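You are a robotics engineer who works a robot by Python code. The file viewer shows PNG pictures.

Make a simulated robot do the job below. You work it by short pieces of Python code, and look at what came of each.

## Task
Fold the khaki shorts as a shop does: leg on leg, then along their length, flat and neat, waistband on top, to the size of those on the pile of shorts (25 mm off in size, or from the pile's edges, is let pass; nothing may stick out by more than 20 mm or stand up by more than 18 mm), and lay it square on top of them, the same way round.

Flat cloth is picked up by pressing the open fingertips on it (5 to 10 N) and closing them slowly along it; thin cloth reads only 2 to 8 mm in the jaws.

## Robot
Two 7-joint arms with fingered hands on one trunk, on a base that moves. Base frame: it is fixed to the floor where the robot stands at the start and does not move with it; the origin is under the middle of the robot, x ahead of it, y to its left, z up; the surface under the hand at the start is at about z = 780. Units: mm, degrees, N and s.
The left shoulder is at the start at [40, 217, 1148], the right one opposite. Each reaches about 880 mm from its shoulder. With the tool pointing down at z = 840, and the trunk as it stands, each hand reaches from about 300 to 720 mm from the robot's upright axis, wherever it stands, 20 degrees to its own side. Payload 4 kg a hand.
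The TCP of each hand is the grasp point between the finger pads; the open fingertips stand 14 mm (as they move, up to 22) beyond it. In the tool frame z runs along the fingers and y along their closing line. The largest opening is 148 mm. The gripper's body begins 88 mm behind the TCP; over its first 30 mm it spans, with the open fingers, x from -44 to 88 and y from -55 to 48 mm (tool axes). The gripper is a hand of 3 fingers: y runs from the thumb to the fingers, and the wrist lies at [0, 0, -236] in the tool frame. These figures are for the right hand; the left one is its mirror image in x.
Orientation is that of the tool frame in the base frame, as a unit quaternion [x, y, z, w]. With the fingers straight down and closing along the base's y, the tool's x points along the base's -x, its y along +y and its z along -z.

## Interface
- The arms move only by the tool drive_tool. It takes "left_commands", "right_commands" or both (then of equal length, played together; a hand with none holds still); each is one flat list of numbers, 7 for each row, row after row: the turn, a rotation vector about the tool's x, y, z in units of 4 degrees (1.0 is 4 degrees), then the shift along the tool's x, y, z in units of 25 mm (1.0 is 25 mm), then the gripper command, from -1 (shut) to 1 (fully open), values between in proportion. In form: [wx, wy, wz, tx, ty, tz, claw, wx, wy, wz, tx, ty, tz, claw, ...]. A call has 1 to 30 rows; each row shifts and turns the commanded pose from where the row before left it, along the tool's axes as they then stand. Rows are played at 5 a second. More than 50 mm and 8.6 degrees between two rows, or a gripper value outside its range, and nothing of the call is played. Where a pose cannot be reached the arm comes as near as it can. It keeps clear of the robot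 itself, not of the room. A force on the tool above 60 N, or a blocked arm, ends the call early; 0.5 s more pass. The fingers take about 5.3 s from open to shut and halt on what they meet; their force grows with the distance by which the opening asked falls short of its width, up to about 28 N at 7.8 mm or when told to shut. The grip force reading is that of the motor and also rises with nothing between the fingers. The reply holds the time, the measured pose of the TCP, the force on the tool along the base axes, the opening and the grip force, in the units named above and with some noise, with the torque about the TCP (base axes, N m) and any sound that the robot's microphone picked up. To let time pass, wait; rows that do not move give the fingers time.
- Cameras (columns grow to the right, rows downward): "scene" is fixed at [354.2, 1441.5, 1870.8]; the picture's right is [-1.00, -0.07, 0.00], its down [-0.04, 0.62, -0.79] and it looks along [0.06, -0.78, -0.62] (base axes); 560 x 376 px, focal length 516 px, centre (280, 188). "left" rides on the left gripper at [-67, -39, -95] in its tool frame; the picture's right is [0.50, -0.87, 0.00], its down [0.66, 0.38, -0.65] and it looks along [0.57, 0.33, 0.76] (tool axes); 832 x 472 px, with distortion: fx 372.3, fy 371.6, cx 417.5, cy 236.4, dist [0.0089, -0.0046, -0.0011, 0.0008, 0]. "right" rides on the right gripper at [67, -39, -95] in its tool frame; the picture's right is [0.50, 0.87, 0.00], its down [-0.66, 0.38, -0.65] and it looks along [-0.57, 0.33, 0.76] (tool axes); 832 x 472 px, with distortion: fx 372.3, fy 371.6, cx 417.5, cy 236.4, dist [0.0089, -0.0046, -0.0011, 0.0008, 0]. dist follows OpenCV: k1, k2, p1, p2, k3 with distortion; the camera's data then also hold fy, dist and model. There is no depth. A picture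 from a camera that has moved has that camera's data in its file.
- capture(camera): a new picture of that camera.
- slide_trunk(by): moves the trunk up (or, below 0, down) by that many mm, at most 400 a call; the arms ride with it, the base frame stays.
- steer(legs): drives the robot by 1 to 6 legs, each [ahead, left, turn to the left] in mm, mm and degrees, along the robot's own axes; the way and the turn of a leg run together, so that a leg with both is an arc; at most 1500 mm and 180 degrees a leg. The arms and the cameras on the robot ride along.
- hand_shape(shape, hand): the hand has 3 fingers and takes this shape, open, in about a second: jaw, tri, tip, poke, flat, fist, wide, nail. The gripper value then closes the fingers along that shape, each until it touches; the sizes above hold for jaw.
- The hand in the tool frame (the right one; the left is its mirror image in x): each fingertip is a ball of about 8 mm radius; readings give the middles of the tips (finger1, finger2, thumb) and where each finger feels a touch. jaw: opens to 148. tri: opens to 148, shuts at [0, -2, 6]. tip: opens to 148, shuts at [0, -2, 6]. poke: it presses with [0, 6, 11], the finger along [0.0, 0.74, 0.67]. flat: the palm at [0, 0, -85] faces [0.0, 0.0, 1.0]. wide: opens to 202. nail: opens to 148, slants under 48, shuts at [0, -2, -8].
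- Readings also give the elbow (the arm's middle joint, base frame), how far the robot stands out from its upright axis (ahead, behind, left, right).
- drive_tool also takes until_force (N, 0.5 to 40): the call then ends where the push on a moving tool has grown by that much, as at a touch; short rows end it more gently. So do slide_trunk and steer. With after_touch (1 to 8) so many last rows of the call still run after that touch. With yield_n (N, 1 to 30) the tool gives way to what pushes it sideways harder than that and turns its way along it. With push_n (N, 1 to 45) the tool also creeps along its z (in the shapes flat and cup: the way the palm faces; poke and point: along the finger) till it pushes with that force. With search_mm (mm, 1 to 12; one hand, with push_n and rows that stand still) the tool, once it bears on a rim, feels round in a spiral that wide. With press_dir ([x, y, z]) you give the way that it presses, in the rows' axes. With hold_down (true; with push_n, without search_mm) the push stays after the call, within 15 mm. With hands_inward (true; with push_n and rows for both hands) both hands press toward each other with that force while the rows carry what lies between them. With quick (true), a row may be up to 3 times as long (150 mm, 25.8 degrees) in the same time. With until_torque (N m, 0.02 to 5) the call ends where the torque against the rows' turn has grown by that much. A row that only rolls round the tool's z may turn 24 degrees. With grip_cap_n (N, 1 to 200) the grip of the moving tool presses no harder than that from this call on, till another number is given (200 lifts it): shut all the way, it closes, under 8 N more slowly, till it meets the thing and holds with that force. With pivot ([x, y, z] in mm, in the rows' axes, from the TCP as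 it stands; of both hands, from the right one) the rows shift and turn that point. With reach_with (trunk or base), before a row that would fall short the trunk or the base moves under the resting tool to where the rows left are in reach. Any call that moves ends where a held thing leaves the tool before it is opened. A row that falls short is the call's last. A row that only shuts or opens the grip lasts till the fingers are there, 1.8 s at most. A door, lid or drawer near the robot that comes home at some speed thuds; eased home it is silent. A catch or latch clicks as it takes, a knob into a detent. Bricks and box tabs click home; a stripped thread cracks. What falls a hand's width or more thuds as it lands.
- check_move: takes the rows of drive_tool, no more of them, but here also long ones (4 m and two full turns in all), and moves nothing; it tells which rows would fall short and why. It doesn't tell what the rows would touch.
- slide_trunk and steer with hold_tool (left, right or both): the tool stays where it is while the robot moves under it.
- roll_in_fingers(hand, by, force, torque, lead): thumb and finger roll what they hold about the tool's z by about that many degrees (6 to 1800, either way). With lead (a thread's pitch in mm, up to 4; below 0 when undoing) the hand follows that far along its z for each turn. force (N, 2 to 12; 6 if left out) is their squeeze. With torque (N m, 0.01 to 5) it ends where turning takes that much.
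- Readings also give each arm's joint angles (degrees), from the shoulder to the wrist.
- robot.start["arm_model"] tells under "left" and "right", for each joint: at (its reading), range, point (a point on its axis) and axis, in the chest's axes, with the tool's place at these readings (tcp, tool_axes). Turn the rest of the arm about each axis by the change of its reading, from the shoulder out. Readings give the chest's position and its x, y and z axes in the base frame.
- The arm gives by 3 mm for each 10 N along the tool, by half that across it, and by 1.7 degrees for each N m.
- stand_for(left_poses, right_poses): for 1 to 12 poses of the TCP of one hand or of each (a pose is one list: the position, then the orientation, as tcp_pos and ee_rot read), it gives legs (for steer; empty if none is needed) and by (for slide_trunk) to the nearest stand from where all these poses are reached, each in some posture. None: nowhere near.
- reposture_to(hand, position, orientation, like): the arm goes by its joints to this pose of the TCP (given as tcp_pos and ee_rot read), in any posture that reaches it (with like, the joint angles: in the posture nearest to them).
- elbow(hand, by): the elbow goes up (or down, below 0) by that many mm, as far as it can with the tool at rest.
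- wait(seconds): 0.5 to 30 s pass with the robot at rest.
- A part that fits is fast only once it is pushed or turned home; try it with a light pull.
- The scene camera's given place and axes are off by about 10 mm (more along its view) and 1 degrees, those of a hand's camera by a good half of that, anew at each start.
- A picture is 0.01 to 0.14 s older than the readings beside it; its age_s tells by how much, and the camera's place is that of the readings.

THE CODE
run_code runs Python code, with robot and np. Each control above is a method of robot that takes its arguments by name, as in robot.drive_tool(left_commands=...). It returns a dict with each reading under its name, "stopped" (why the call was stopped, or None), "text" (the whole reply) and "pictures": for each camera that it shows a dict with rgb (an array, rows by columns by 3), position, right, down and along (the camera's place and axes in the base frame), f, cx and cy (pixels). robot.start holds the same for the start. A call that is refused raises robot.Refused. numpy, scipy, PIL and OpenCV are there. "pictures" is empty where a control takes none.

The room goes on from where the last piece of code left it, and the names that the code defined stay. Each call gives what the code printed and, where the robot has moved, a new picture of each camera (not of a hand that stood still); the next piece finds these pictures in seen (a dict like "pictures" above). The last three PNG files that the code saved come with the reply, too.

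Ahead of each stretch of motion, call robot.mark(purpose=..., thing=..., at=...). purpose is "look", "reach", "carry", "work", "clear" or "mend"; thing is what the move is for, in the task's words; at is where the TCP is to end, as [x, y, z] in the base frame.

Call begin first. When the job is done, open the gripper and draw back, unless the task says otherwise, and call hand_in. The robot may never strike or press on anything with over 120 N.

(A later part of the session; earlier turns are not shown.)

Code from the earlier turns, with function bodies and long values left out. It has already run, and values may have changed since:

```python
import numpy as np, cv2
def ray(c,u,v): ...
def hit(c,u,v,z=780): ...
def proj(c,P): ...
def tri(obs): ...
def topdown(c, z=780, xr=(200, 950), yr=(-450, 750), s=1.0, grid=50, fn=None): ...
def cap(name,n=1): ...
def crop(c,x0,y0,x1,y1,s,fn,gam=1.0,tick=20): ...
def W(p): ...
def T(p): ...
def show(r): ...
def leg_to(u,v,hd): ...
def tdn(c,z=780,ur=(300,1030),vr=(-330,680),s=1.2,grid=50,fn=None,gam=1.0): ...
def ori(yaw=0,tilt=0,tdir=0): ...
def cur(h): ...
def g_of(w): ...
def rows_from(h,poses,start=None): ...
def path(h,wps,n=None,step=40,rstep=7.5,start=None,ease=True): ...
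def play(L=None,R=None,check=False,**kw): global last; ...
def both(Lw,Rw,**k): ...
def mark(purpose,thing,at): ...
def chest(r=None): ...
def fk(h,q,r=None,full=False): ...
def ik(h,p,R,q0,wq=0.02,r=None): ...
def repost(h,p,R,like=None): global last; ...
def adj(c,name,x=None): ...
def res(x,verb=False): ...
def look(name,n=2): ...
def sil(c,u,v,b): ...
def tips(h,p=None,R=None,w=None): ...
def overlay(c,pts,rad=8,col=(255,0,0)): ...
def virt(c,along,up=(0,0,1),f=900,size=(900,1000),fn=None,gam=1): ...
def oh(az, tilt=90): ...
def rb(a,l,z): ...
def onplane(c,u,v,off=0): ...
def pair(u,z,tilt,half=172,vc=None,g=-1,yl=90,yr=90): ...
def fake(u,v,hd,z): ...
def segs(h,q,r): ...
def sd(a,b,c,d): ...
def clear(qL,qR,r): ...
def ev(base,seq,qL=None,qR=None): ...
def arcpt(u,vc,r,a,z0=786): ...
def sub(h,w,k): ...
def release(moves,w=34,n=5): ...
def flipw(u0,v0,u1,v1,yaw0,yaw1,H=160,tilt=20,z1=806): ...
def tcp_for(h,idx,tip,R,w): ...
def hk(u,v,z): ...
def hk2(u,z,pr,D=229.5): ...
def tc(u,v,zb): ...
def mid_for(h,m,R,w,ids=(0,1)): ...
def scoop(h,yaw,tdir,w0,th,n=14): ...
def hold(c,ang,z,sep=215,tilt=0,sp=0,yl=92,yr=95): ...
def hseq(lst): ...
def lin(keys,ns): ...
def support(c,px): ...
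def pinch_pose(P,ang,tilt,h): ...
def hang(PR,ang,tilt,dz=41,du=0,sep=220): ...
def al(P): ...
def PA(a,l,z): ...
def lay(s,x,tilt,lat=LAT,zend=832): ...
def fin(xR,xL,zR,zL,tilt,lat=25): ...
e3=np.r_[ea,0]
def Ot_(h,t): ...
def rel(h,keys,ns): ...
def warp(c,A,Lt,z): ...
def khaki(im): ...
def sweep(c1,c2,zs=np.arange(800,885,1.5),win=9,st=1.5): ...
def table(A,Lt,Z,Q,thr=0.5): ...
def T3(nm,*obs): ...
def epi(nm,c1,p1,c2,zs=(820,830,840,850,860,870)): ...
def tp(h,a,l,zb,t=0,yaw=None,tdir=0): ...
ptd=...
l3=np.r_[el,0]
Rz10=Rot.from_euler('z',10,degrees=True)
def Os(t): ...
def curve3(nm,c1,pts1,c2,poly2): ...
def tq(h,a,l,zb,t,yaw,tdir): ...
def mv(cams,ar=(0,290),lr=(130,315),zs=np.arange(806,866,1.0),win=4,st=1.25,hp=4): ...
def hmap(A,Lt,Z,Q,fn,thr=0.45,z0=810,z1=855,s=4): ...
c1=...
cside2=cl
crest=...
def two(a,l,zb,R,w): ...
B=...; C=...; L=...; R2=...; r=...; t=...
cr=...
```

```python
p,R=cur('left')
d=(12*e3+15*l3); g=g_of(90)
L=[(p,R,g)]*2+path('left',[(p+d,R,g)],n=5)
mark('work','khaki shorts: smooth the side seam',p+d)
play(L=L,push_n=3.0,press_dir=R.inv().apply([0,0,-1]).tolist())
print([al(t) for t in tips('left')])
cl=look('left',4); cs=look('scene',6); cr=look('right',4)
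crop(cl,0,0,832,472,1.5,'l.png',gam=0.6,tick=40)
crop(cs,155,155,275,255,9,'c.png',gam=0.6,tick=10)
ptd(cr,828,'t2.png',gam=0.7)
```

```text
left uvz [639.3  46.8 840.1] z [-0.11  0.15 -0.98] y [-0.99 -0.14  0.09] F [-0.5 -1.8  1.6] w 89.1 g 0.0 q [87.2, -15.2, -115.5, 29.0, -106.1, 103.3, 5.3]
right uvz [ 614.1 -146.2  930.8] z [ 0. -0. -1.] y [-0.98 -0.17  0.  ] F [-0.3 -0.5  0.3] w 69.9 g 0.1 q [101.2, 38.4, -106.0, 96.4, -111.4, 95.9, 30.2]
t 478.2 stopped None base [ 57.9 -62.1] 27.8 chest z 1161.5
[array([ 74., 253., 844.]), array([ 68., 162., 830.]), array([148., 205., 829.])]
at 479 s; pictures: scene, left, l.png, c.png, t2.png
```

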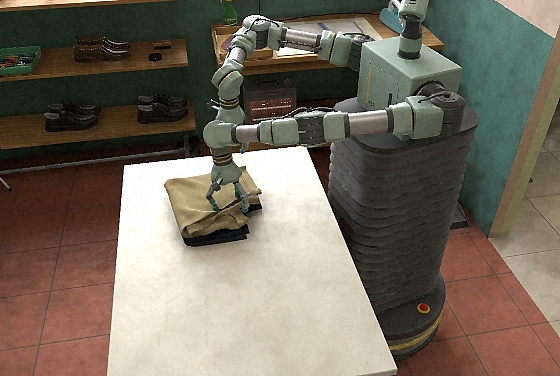

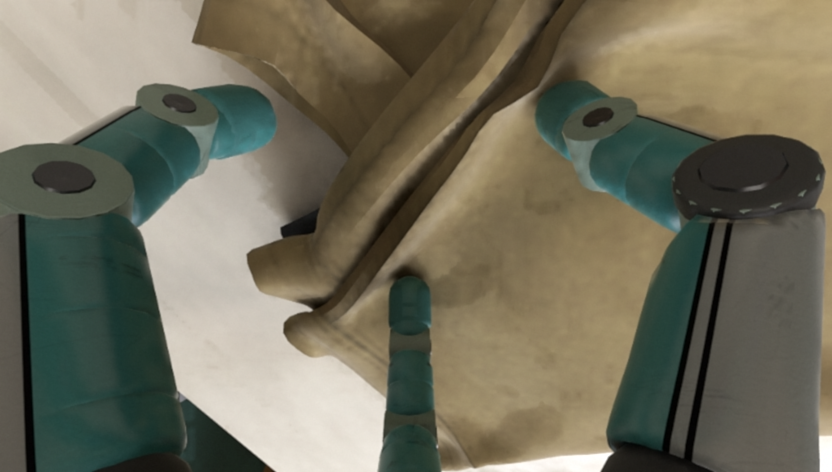

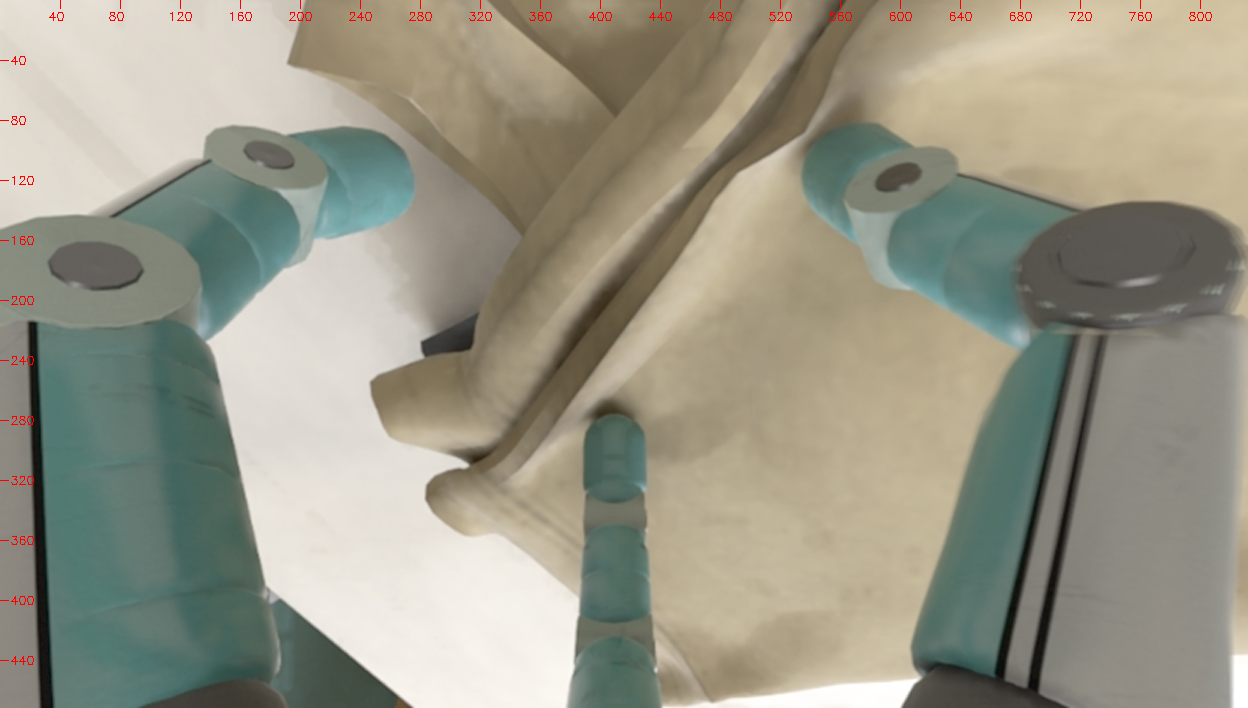

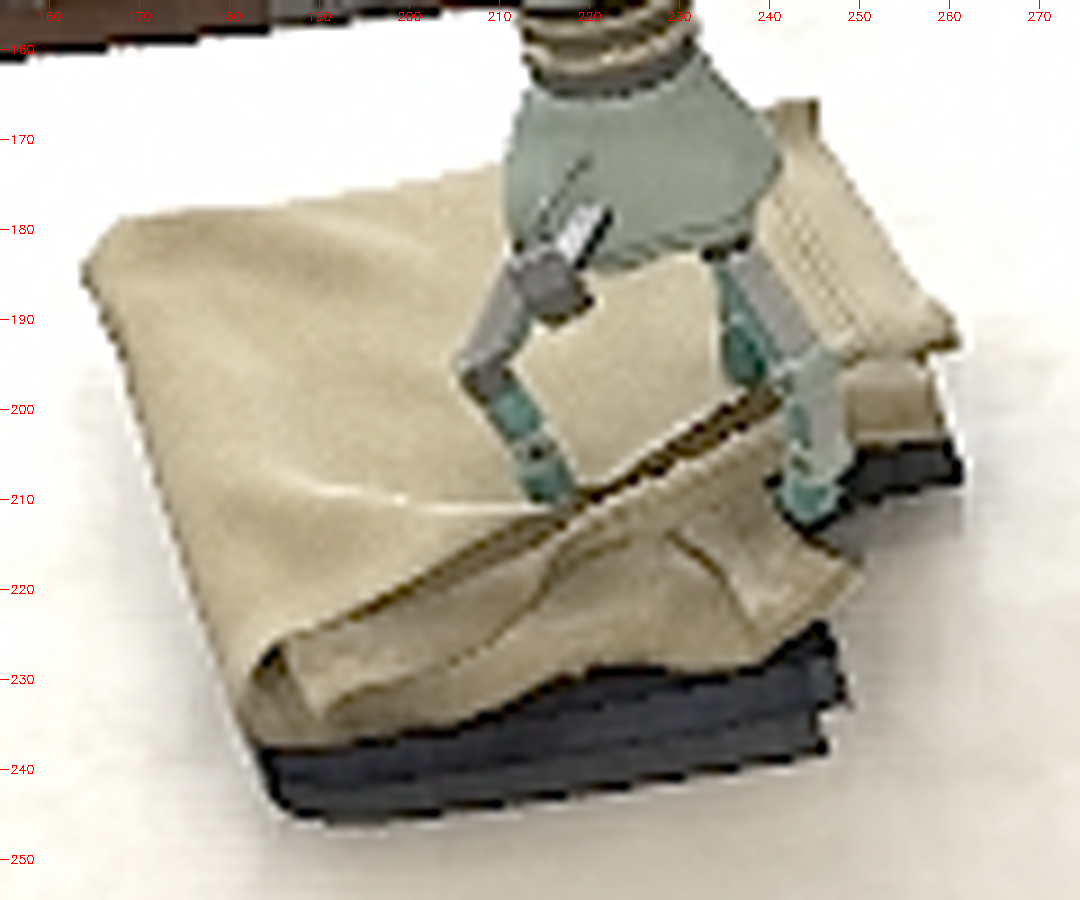

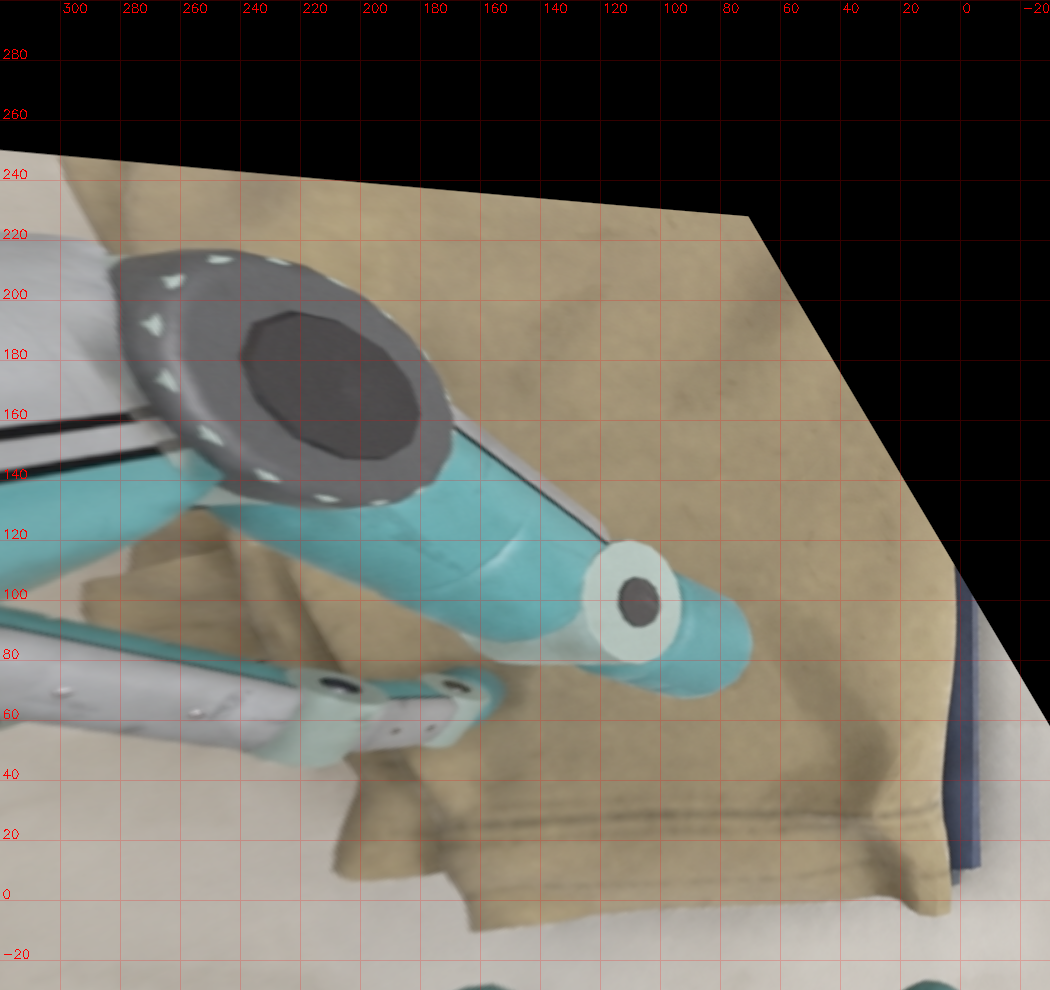

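```python
p,R=cur('left')
d=(2*e3+17*l3); g=g_of(90)
L=path('left',[(p+d,R,g)],n=6)
mark('work','khaki shorts: smooth the side seam',p+d)
play(L=L,push_n=2.5,press_dir=R.inv().apply([0,0,-1]).tolist())
print([al(t) for t in tips('left')])
cl=look('left',4); cs=look('scene',6); cr=look('right',4)
crop(cl,0,0,832,472,1.5,'l.png',gam=0.6,tick=40)
crop(cs,155,155,275,255,9,'c.png',gam=0.6,tick=10)
ptd(cr,828,'t2.png',gam=0.7)
```

```text
left uvz [639.   63.8 840.2] z [-0.11  0.15 -0.98] y [-0.99 -0.14  0.09] F [ 0.  -2.6  2.8] w 90.5 g 0.0 q [88.1, -11.9, -115.1, 33.7, -106.2, 102.0, 7.0]
right uvz [ 614.2 -146.2  930.8] z [ 0. -0. -1.] y [-0.98 -0.17  0.  ] F [-0.6 -0.5  0.4] w 69.9 g 0.1 q [101.2, 38.4, -106.0, 96.4, -111.4, 95.9, 30.2]
t 480.4 stopped None base [ 57.9 -62.1] 27.8 chest z 1161.5
[array([ 76., 270., 844.]), array([ 71., 179., 830.]), array([152., 222., 830.])]
at 480 s; pictures: scene, left, l.png, c.png, t2.png
```

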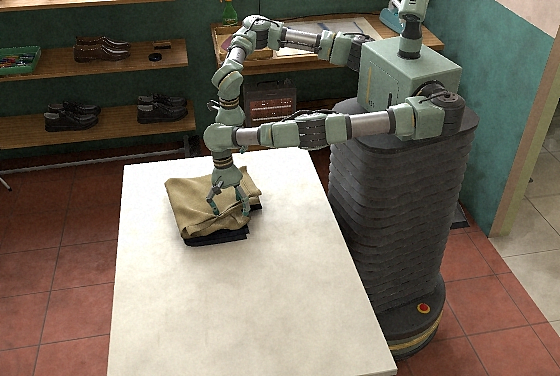

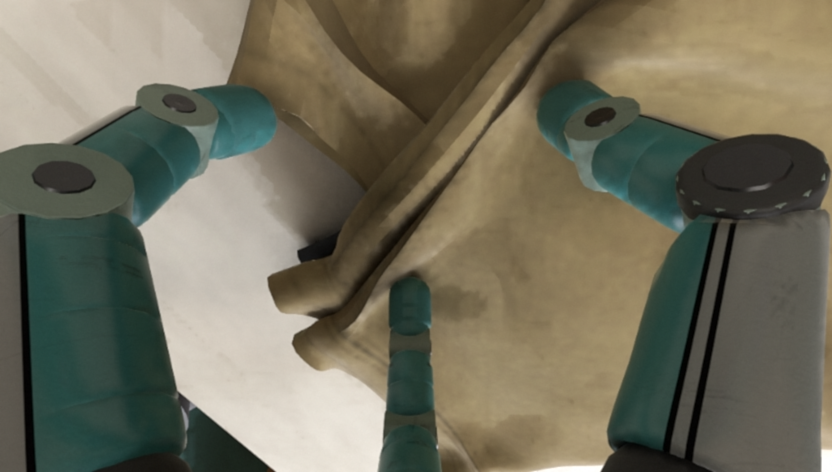

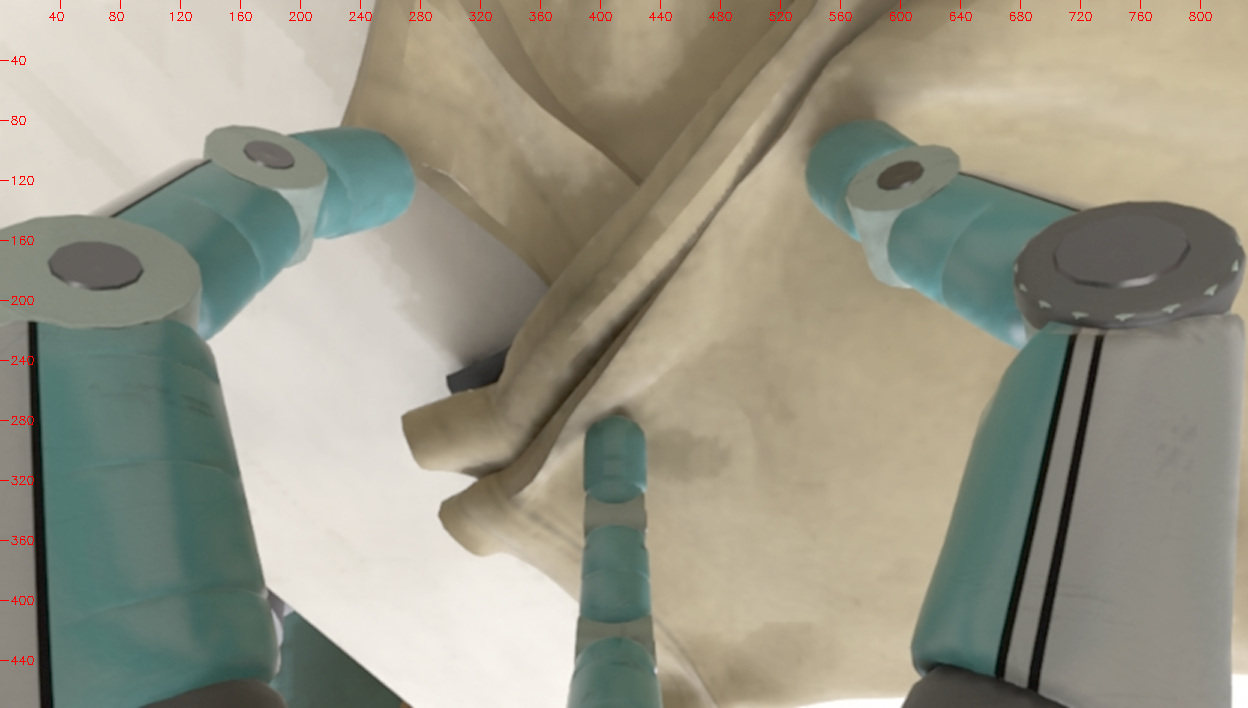

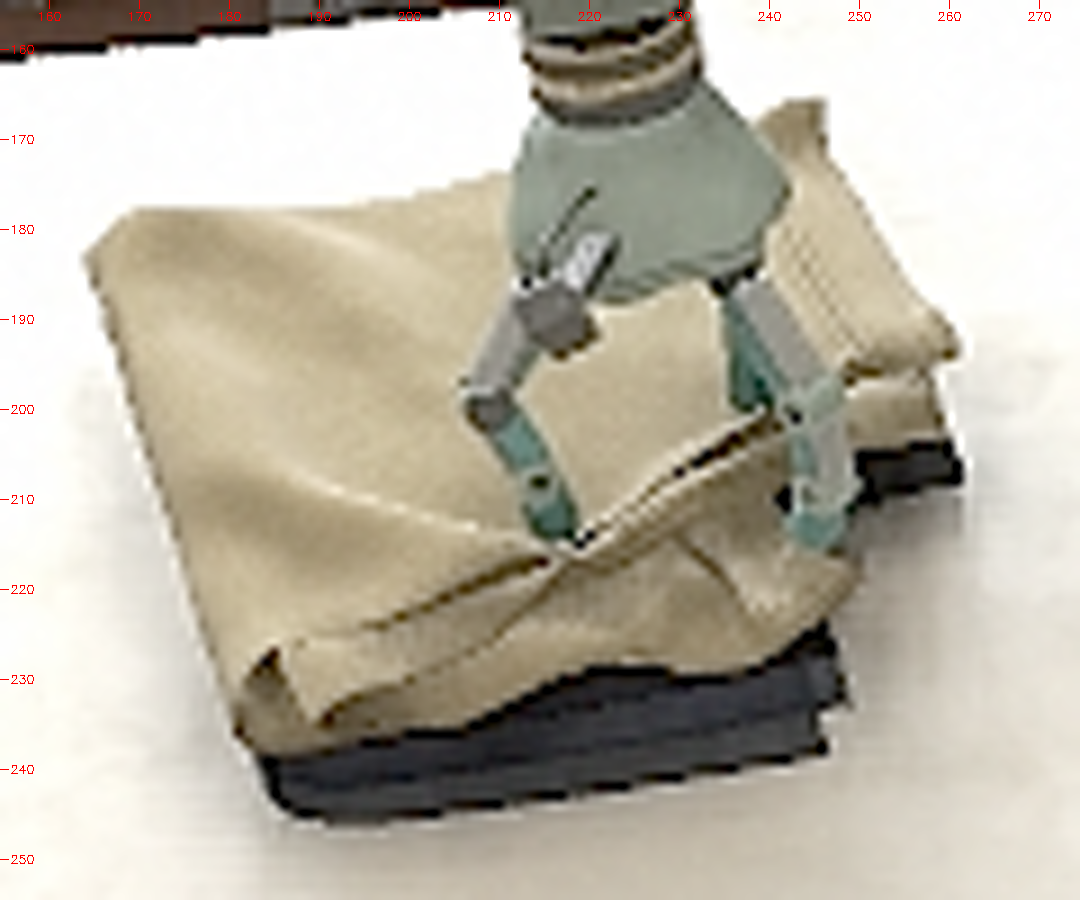

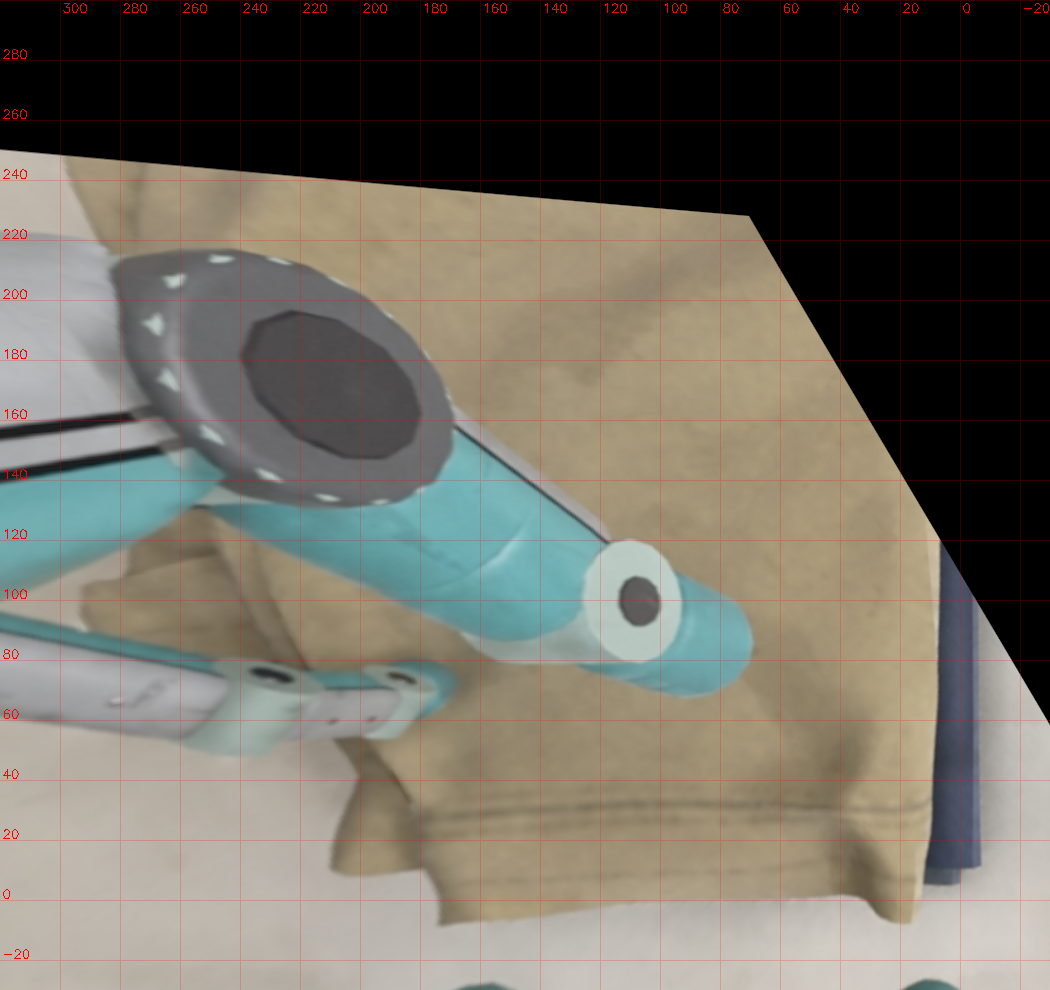

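```python
p,R=cur('left')
tgt=PA(190,255,925)
L=path('left',[(p+np.array([0,0,26]),R,g_of(90)),(tgt,Ot_('left',17),g_of(90))],n=9)
r=play(L=L,check=True)
if 'every row' in r['text']:
    mark('reach','khaki shorts: top ply near the fold',tgt)
    play(L=L)
    cl=look('left',5); cs=look('scene',8); cr=look('right',5)
    crop(cs,155,155,275,255,9,'c.png',gam=0.6,tick=10)
    ptd(cl,828,'t1.png',gam=0.7); ptd(cr,828,'t2.png',gam=0.7)
    table(*sweep(cl,cr,win=6))
```

```text
every row is in reach
left fingertips at the last pose, as now bent (base frame): [[626.0, 329.0, 911.0], [661.0, 244.0, 910.0], [714.0, 316.0, 933.0]]
left uvz [719.5 113.3 923. ] z [ 0.28  0.05 -0.96] y [-0.95 -0.13 -0.28] F [ 0.   0.4 -0.9] w 90.5 g 0.0 q [95.9, 2.7, -106.9, 52.4, -111.1, 81.8, 22.5]
right uvz [ 614.2 -146.1  930.7] z [ 0. -0. -1.] y [-0.98 -0.17  0.  ] F [-0.4 -0.6  0.5] w 69.9 g 0.0 q [101.3, 38.5, -106.0, 96.5, -111.4, 95.9, 30.2]
t 483.3 stopped None base [ 57.9 -62.1] 27.8 chest z 1161.5
a\l  280  260  240  220  200  180  160  140  120  100   80   60   40   20    0
 280    .    .    .    .    .    .    .    .    .    .    .    .    .    .    .
 260    .    .    .    .    .    .    .    .    .    .    .    .    .    .    .
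 240  824    .    .    .    .    .  816    .    .    .    .    .    .    .    .
 220  825  839  840  839  840    .    .    .  828    .  830    .    .    .    .
 200    .    .    .    .    .    .  828  830  830  830  830  831    .    .    .
 180    .    .    .    .    .    .  828  830  830  830  830  831    .    .    .
 160    .    .    .    .    .    .    .  828  828  828  830  830  830    .    .
 140    .    .    .    .    .    .    .    .    .  830  830  830  830    .    .
 120    .  831    .    .    .    .    .    .    .    .  848  830  828  828    .
 100    .    .    .    .  843    .  879    .    .    .    .    .  828  827    .
  80  824  824    .  830  843    .  828    .    .    .    .    .    .    .    .
  60    .  825    .    .  840  840  828  825  878  879  824  803    .    .    .
  40    .    .  809    .    .  839  833  828  827  825  824  824  825    .    .
  20    .    .    .    .    .  833  834  830  827  825  825  824  825  828    .
   0    .    .    .    .    .    .    .    .    .    .    .  815    .  827    .
at 483 s; pictures: scene, left, c.png, t1.png, t2.png
```

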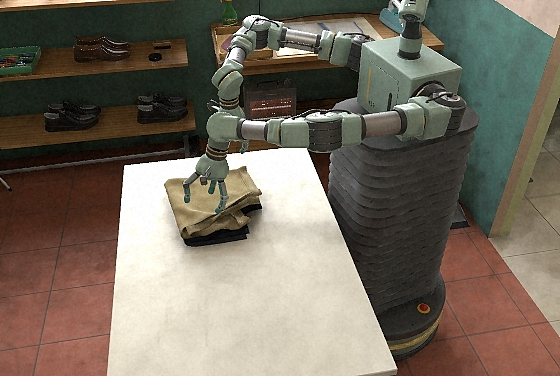

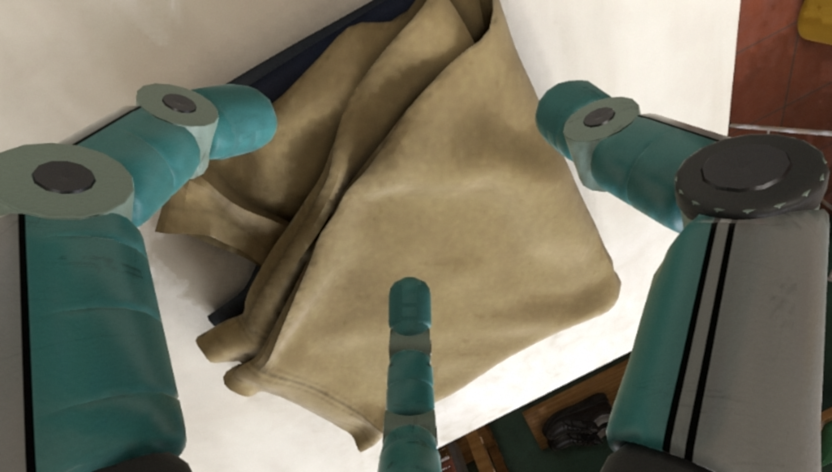

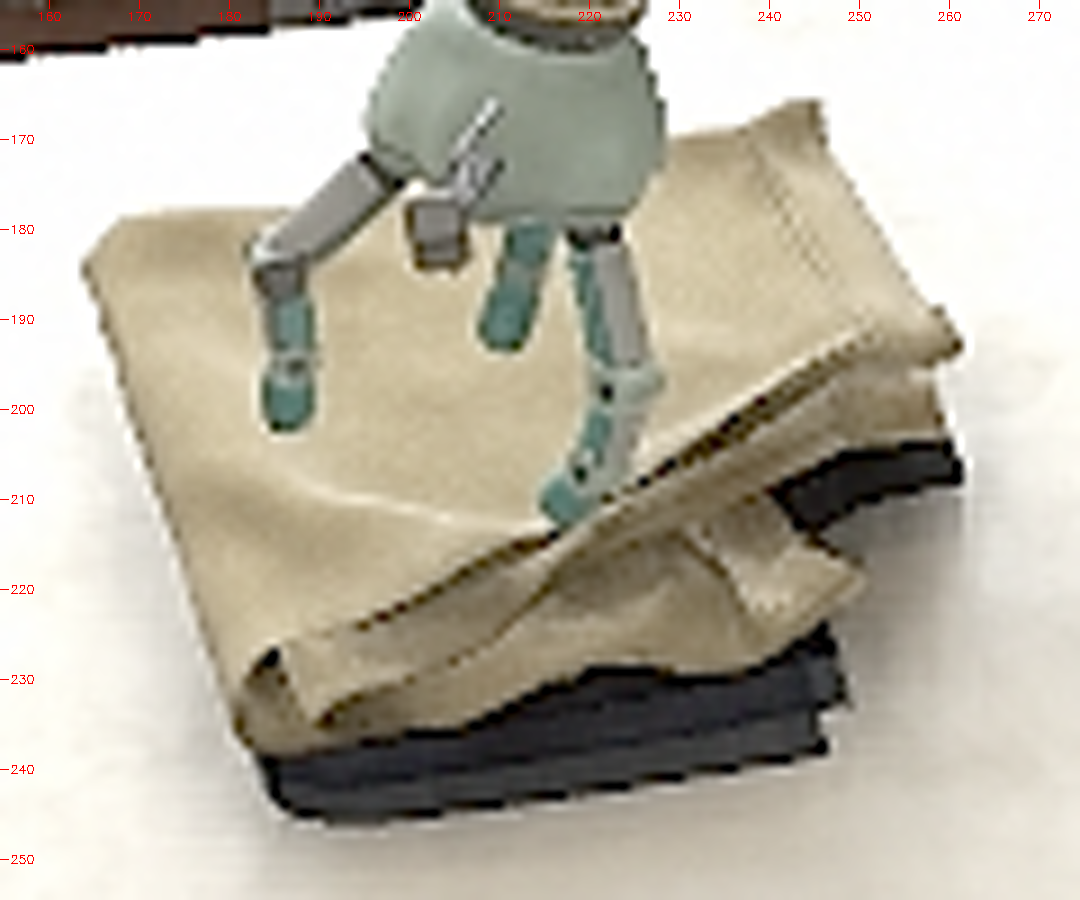

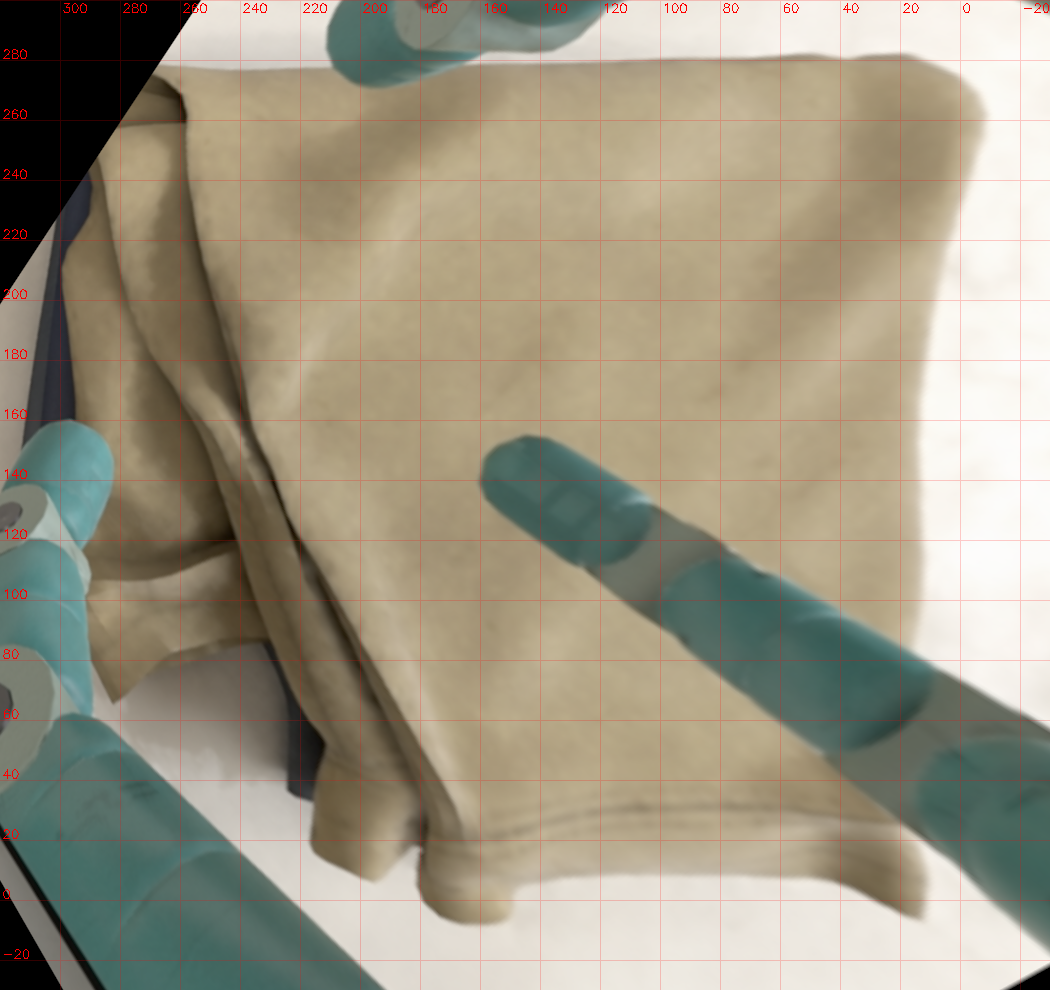

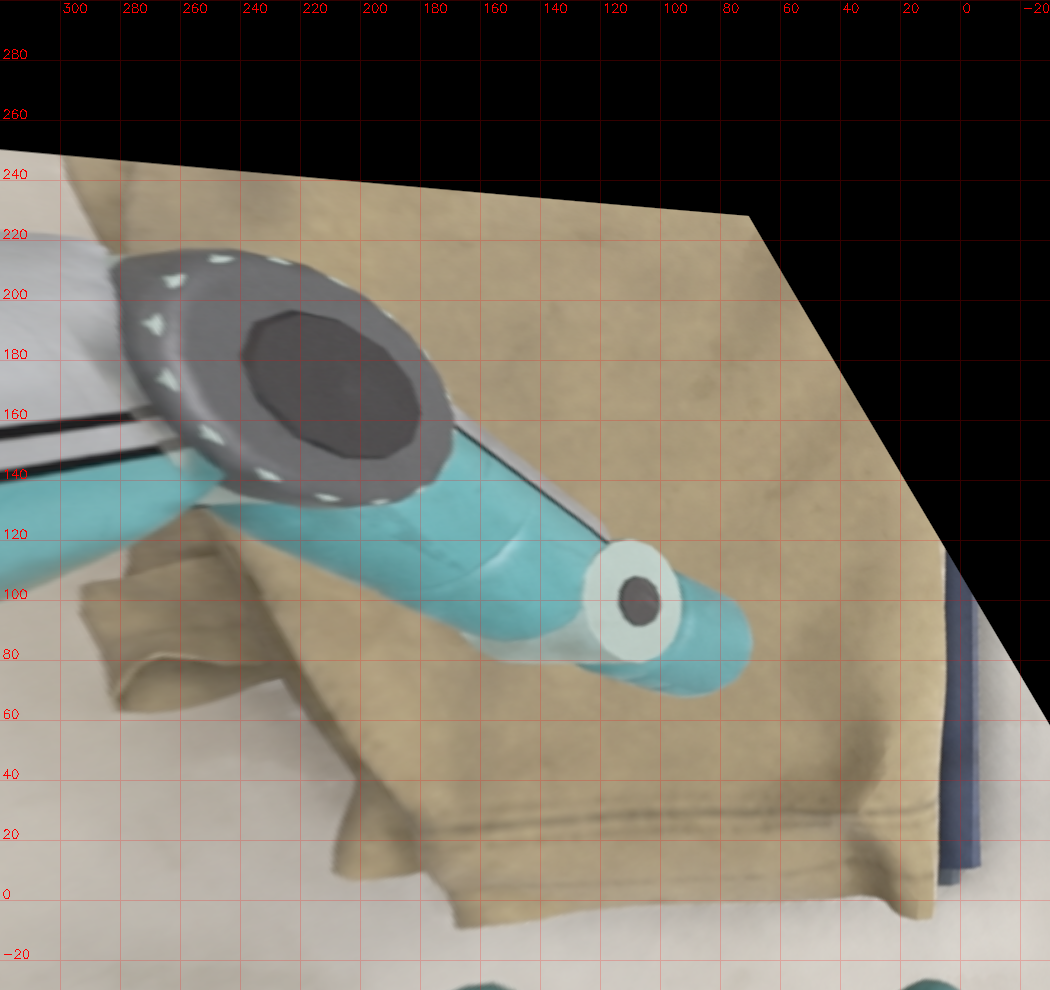

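```python
def twoAB(a,l,zb,R,w): return (mid_for('left',PA(a,l,zb+8),R,w,ids=(0,1)),R,g_of(w))
w=120
for t in (20,24,28):
    R2=Rz10*ori(90,t,0)
    B=twoAB(185,183,848,R2,w); C=twoAB(185,183,822,R2,w); D=twoAB(262,186,826,R2,w)
    L=path('left',[(B[0]+np.array([0,12,22]),R2,g_of(w)),B],n=8)
    r=play(L=L+path('left',[C,D],n=6,start=B[:2]),check=True)
    if 'every row' in r['text']: break
print(t,[al(x) for x in tips('left',B[0],R2,w)])
if 'every row' in r['text']:
    mark('work','khaki shorts: smooth the top toward the fold',C[0])
    play(L=L)
    play(L=path('left',[C],n=6,ease=False),until_force=3)
    print([al(t) for t in tips('left')])
    p,R=cur('left'); d=(17*e3+2*l3); g=g_of(w)
    crA=look('right',4)
    mark('work','khaki shorts: smooth the top toward the fold',p+d)
    play(L=[(p,R,g)]*2+path('left',[(p+d,R,g)],n=5),push_n=2.5,press_dir=R.inv().apply([0,0,-1]).tolist())
    print([al(t) for t in tips('left')])
    cl=look('left',4); cs=look('scene',6); cr=look('right',4)
    crop(cl,0,0,832,472,1.5,'l.png',gam=0.6,tick=40)
    crop(cs,155,155,275,255,9,'c.png',gam=0.6,tick=10)
    ptd(cr,828,'t2.png',gam=0.7)
```

```text
left hand would fall short: row 10, 11, 12, 13, 14 (row 10: the arm is stretched; short by 16.0 mm and 0.0 degrees; no clear posture reaches the last pose from here; it does with the base 200.0 mm ahead and 0.0 to the left; with reach_with the robot looks for a place from which the rows are in reach)
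left fingertips at the last pose, as now bent (base frame): [[750.0, 307.0, 838.0], [788.0, 223.0, 838.0], [836.0, 297.0, 865.0]]
left hand would fall short: row 11, 12, 13, 14 (row 11: the arm is stretched; short by 14.0 mm and 0.0 degrees; no clear posture reaches the last pose from here; it does with the base 200.0 mm ahead and 0.0 to the left; with reach_with the robot looks for a place from which the rows are in reach)
left fingertips at the last pose, as now bent (base frame): [[750.0, 307.0, 838.0], [788.0, 223.0, 838.0], [835.0, 296.0, 870.0]]
left hand would fall short: row 12, 13, 14 (row 12: the arm is stretched; short by 18.0 mm and 0.0 degrees; no clear posture reaches the last pose from here; it does with the base 71.0 mm ahead and -71.0 to the left; with reach_with the robot looks for a place from which the rows are in reach)
left fingertips at the last pose, as now bent (base frame): [[750.0, 307.0, 838.0], [788.0, 223.0, 838.0], [832.0, 295.0, 876.0]]
28 [array([185., 241., 856.]), array([185., 125., 856.]), array([273., 183., 903.])]
at 483 s; pictures: scene
```

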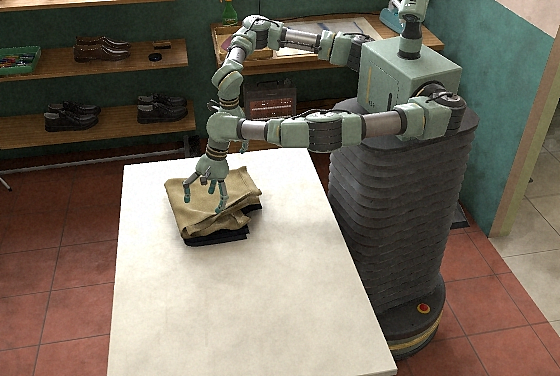

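```python
for w in (120,90):
  for t in (30,34,38):
    for aend in (250,268):
        R2=Rz10*ori(90,t,0); hw=0.866*(8+w/2*.98)
        B=twoAB(185,243-hw,848,R2,w); D=twoAB(aend,248-hw,826,R2,w)
        r=robot.check_move(left_commands=rows_from('left',path('left',[B,D],n=12)))
        print(w,t,aend,r['text'].split('\n')[0][:140])
```

```text
120 30 250 left hand would fall short: row 10, 11, 12 (row 10: the arm is stretched; short by 6.0 mm and 0.0 degrees; no clear posture reaches the last
120 30 268 left hand would fall short: row 9, 10, 11, 12 (row 9: joint 2 at its end (1 is at the shoulder); short by 6.0 mm and 0.0 degrees; no clear p
120 34 250 left hand would fall short: row 11, 12 (row 11: the arm is stretched; short by 5.0 mm and 0.0 degrees; no clear posture reaches the last pos
120 34 268 left hand would fall short: row 10, 11, 12 (row 10: the arm is stretched; short by 6.0 mm and 0.0 degrees; no clear posture reaches the last
120 38 250 every row is in reach
120 38 268 left hand would fall short: row 11, 12 (row 11: the arm is stretched; short by 7.0 mm and 0.0 degrees; no clear posture reaches the last pos
90 30 250 left hand would fall short: row 11, 12 (row 11: the arm is stretched; short by 10.0 mm and 0.0 degrees; no clear posture reaches the last po
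90 30 268 left hand would fall short: row 10, 11, 12 (row 10: the arm is stretched; short by 12.0 mm and 0.0 degrees; no clear posture reaches the las
90 34 250 every row is in reach
90 34 268 left hand would fall short: row 11, 12 (row 11: the arm is stretched; short by 12.0 mm and 0.0 degrees; no clear posture reaches the last po
90 38 250 every row is in reach
90 38 268 left hand would fall short: row 12 (row 12: the arm is stretched; short by 8.0 mm and 0.0 degrees; the last pose is in reach with the trunk
at 483 s; pictures: scene
```

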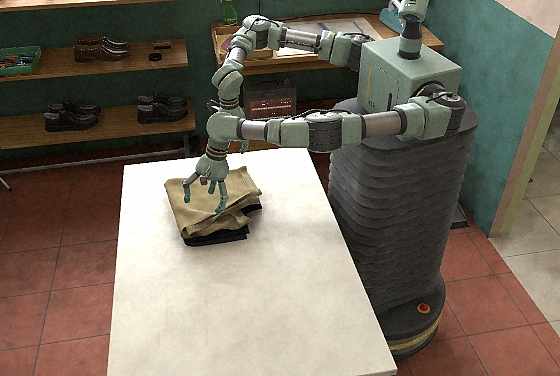

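```python
w=90; R2=Rz10*ori(90,34,0); hw=0.866*(8+w/2*.98)
B=twoAB(207,245-hw,850,R2,w); C=twoAB(210,245-hw,823,R2,w); D=twoAB(245,249-hw,826,R2,w)
L=path('left',[(B[0]+np.array([-4,10,18]),Rz10*ori(90,30,0),g_of(w)),B],n=8)
r=play(L=L+path('left',[C,D],n=6,start=B[:2]),check=True)
if 'every row' in r['text']:
    mark('work','khaki shorts: smooth the top toward the fold',C[0])
    play(L=L)
    play(L=path('left',[C],n=6,ease=False),until_force=3)
    print([al(t) for t in tips('left')])
    p,R=cur('left'); d=(17*e3+2*l3); g=g_of(w)
    crA=look('right',4); clA=look('left',2)
    mark('work','khaki shorts: smooth the top toward the fold',p+d)
    play(L=[(p,R,g)]*2+path('left',[(p+d,R,g)],n=5),push_n=2.5,press_dir=R.inv().apply([0,0,-1]).tolist())
    print([al(t) for t in tips('left')])
    cl=look('left',4); cs=look('scene',6); cr=look('right',4)
    crop(cl,0,0,832,472,1.5,'l.png',gam=0.6,tick=40)
    crop(cs,155,155,275,255,9,'c.png',gam=0.6,tick=10)
    ptd(cr,828,'t2.png',gam=0.7)
```

```text
every row is in reach
left fingertips at the last pose, as now bent (base frame): [[721.0, 313.0, 835.0], [759.0, 229.0, 835.0], [799.0, 299.0, 879.0]]
left uvz [765.9  62.6 878.4] z [ 0.55  0.1  -0.83] y [-0.81 -0.15 -0.56] F [ 0.5  0.6 -1.7] w 90.5 g 0.1 q [89.4, -2.9, -109.7, 53.7, -128.8, 65.3, 48.8]
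right uvz [ 614.2 -146.1  930.7] z [ 0. -0. -1.] y [-0.98 -0.17  0.  ] F [-0.4 -0.5  0.8] w 69.9 g 0.2 q [101.3, 38.5, -106.0, 96.5, -111.5, 95.9, 30.3]
t 485.3 stopped None base [ 57.9 -62.1] 27.8 chest z 1161.5
left uvz [769.2  63.6 850.8] z [ 0.55  0.1  -0.83] y [-0.81 -0.15 -0.56] F [-0.8  0.2  1.4] w 90.5 g 0.1 q [86.1, -4.2, -109.8, 49.6, -129.4, 62.7, 48.3]
right uvz [ 614.1 -146.2  930.8] z [ 0. -0. -1.] y [-0.98 -0.17  0.  ] F [-0.6 -0.8  0.7] w 69.9 g 0.0 q [101.3, 38.5, -106.0, 96.5, -111.4, 95.9, 30.2]
t 486.9 stopped None base [ 57.9 -62.1] 27.8 chest z 1161.5
[array([209., 245., 831.]), array([209., 154., 831.]), array([275., 200., 876.])]
left uvz [785.3  68.7 849.3] z [ 0.55  0.1  -0.83] y [-0.82 -0.15 -0.56] F [-2.5 -0.9  2.7] w 90.7 g 0.0 q [84.3, -7.2, -108.1, 39.7, -125.6, 60.9, 40.8]
right uvz [ 614.  -146.1  930.9] z [ 0. -0. -1.] y [-0.98 -0.17  0.  ] F [ 0.3 -0.9  0.6] w 69.9 g 0.0 q [101.2, 38.4, -106.0, 96.3, -111.4, 95.9, 30.2]
t 489.1 stopped None base [ 57.8 -62.1] 27.8 chest z 1161.5
[array([226., 247., 829.]), array([228., 156., 830.]), array([292., 203., 874.])]
at 489 s; pictures: scene, left, l.png, c.png, t2.png
```

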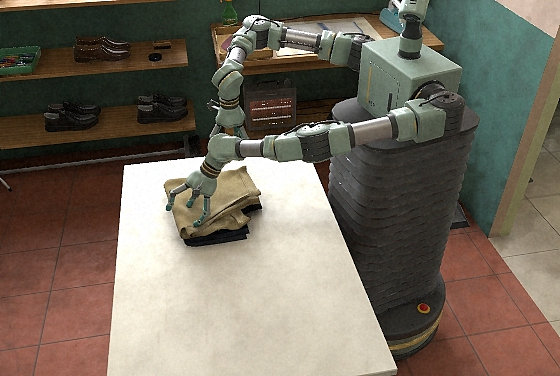

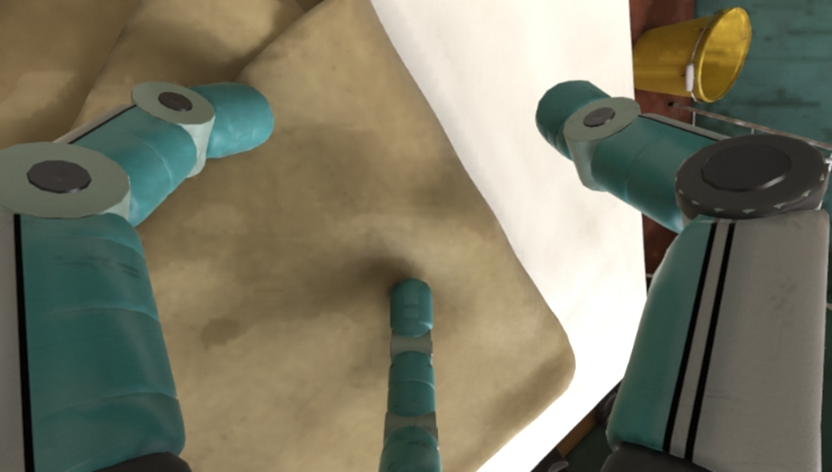

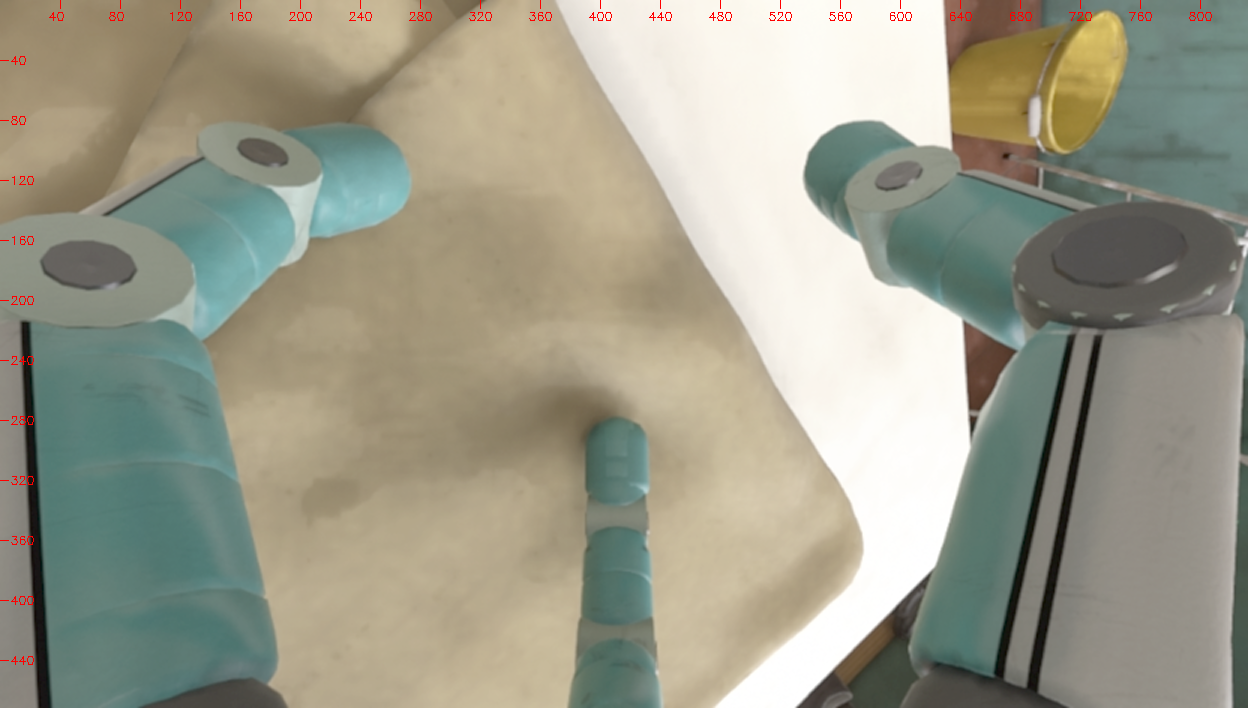

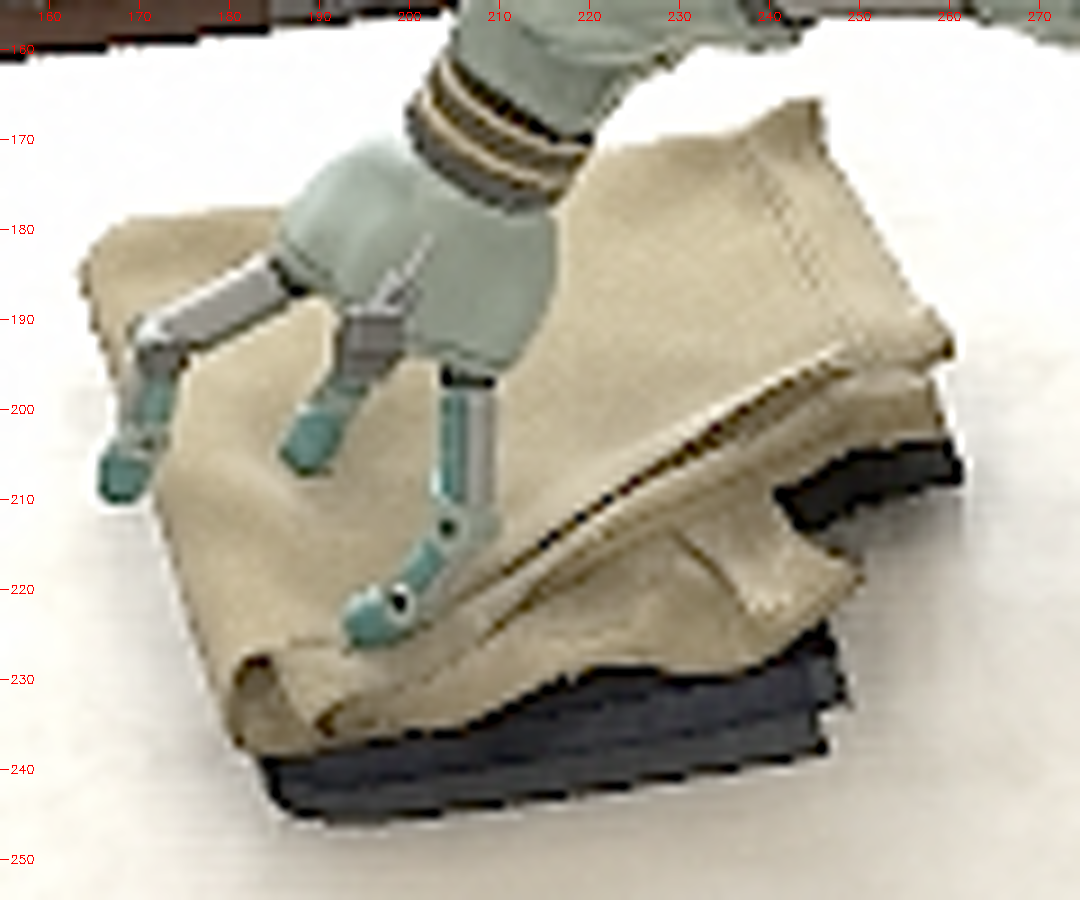

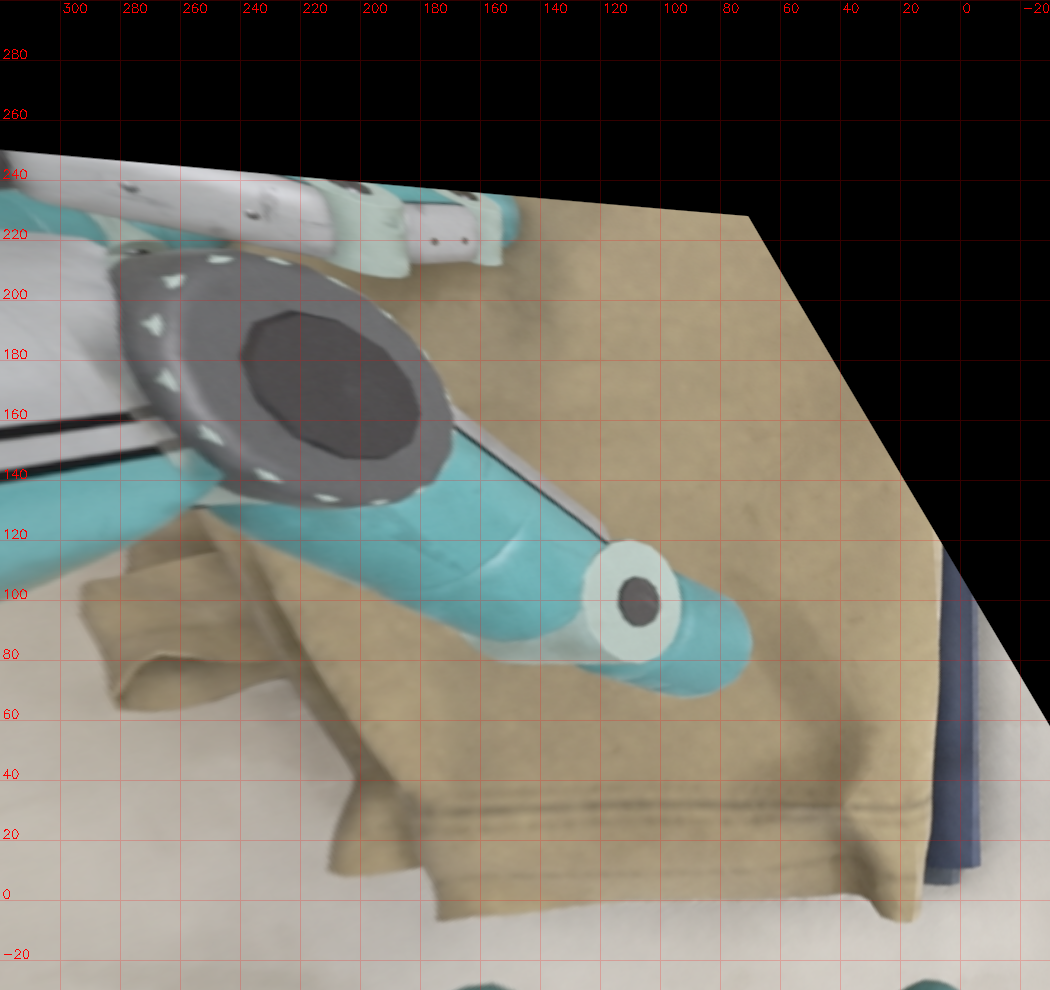

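```python
p,R=cur('left'); d=(14*e3); g=g_of(90)
L=path('left',[(p+d,R,g)],n=5)
r=play(L=L,check=True)
if 'every row' in r['text']:
    mark('work','khaki shorts: smooth the top toward the fold',p+d)
    play(L=L,push_n=2.5,press_dir=R.inv().apply([0,0,-1]).tolist())
    print([al(t) for t in tips('left')])
    cl=look('left',4); cs=look('scene',6); cr=look('right',4)
    print(al(cl['position']))
    ptd(cl,828,'t1.png',gam=0.7,ar=(100,310))
    crop(cs,155,155,275,255,9,'c.png',gam=0.6,tick=10)
    ptd(cr,828,'t2.png',gam=0.7,ar=(-30,140))
```

```text
every row is in reach
left fingertips at the last pose, as now bent (base frame): [[717.0, 310.0, 829.0], [757.0, 227.0, 830.0], [796.0, 296.0, 874.0]]
left uvz [799.4  70.9 849.4] z [ 0.55  0.09 -0.83] y [-0.82 -0.15 -0.56] F [-2.8 -0.8  2.5] w 90.2 g 0.1 q [82.4, -11.5, -105.9, 27.7, -121.6, 59.3, 31.8]
right uvz [ 613.9 -146.2  931. ] z [ 0. -0. -1.] y [-0.98 -0.17  0.  ] F [-0.4 -1.   0.5] w 69.9 g 0.0 q [101.2, 38.4, -106.0, 96.4, -111.4, 95.9, 30.2]
t 490.6 stopped None base [ 57.9 -62.1] 27.8 chest z 1161.5
[array([240., 247., 830.]), array([240., 157., 829.]), array([307., 202., 874.])]
[240. 265. 952.]
at 491 s; pictures: scene, left, t1.png, c.png, t2.png
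```

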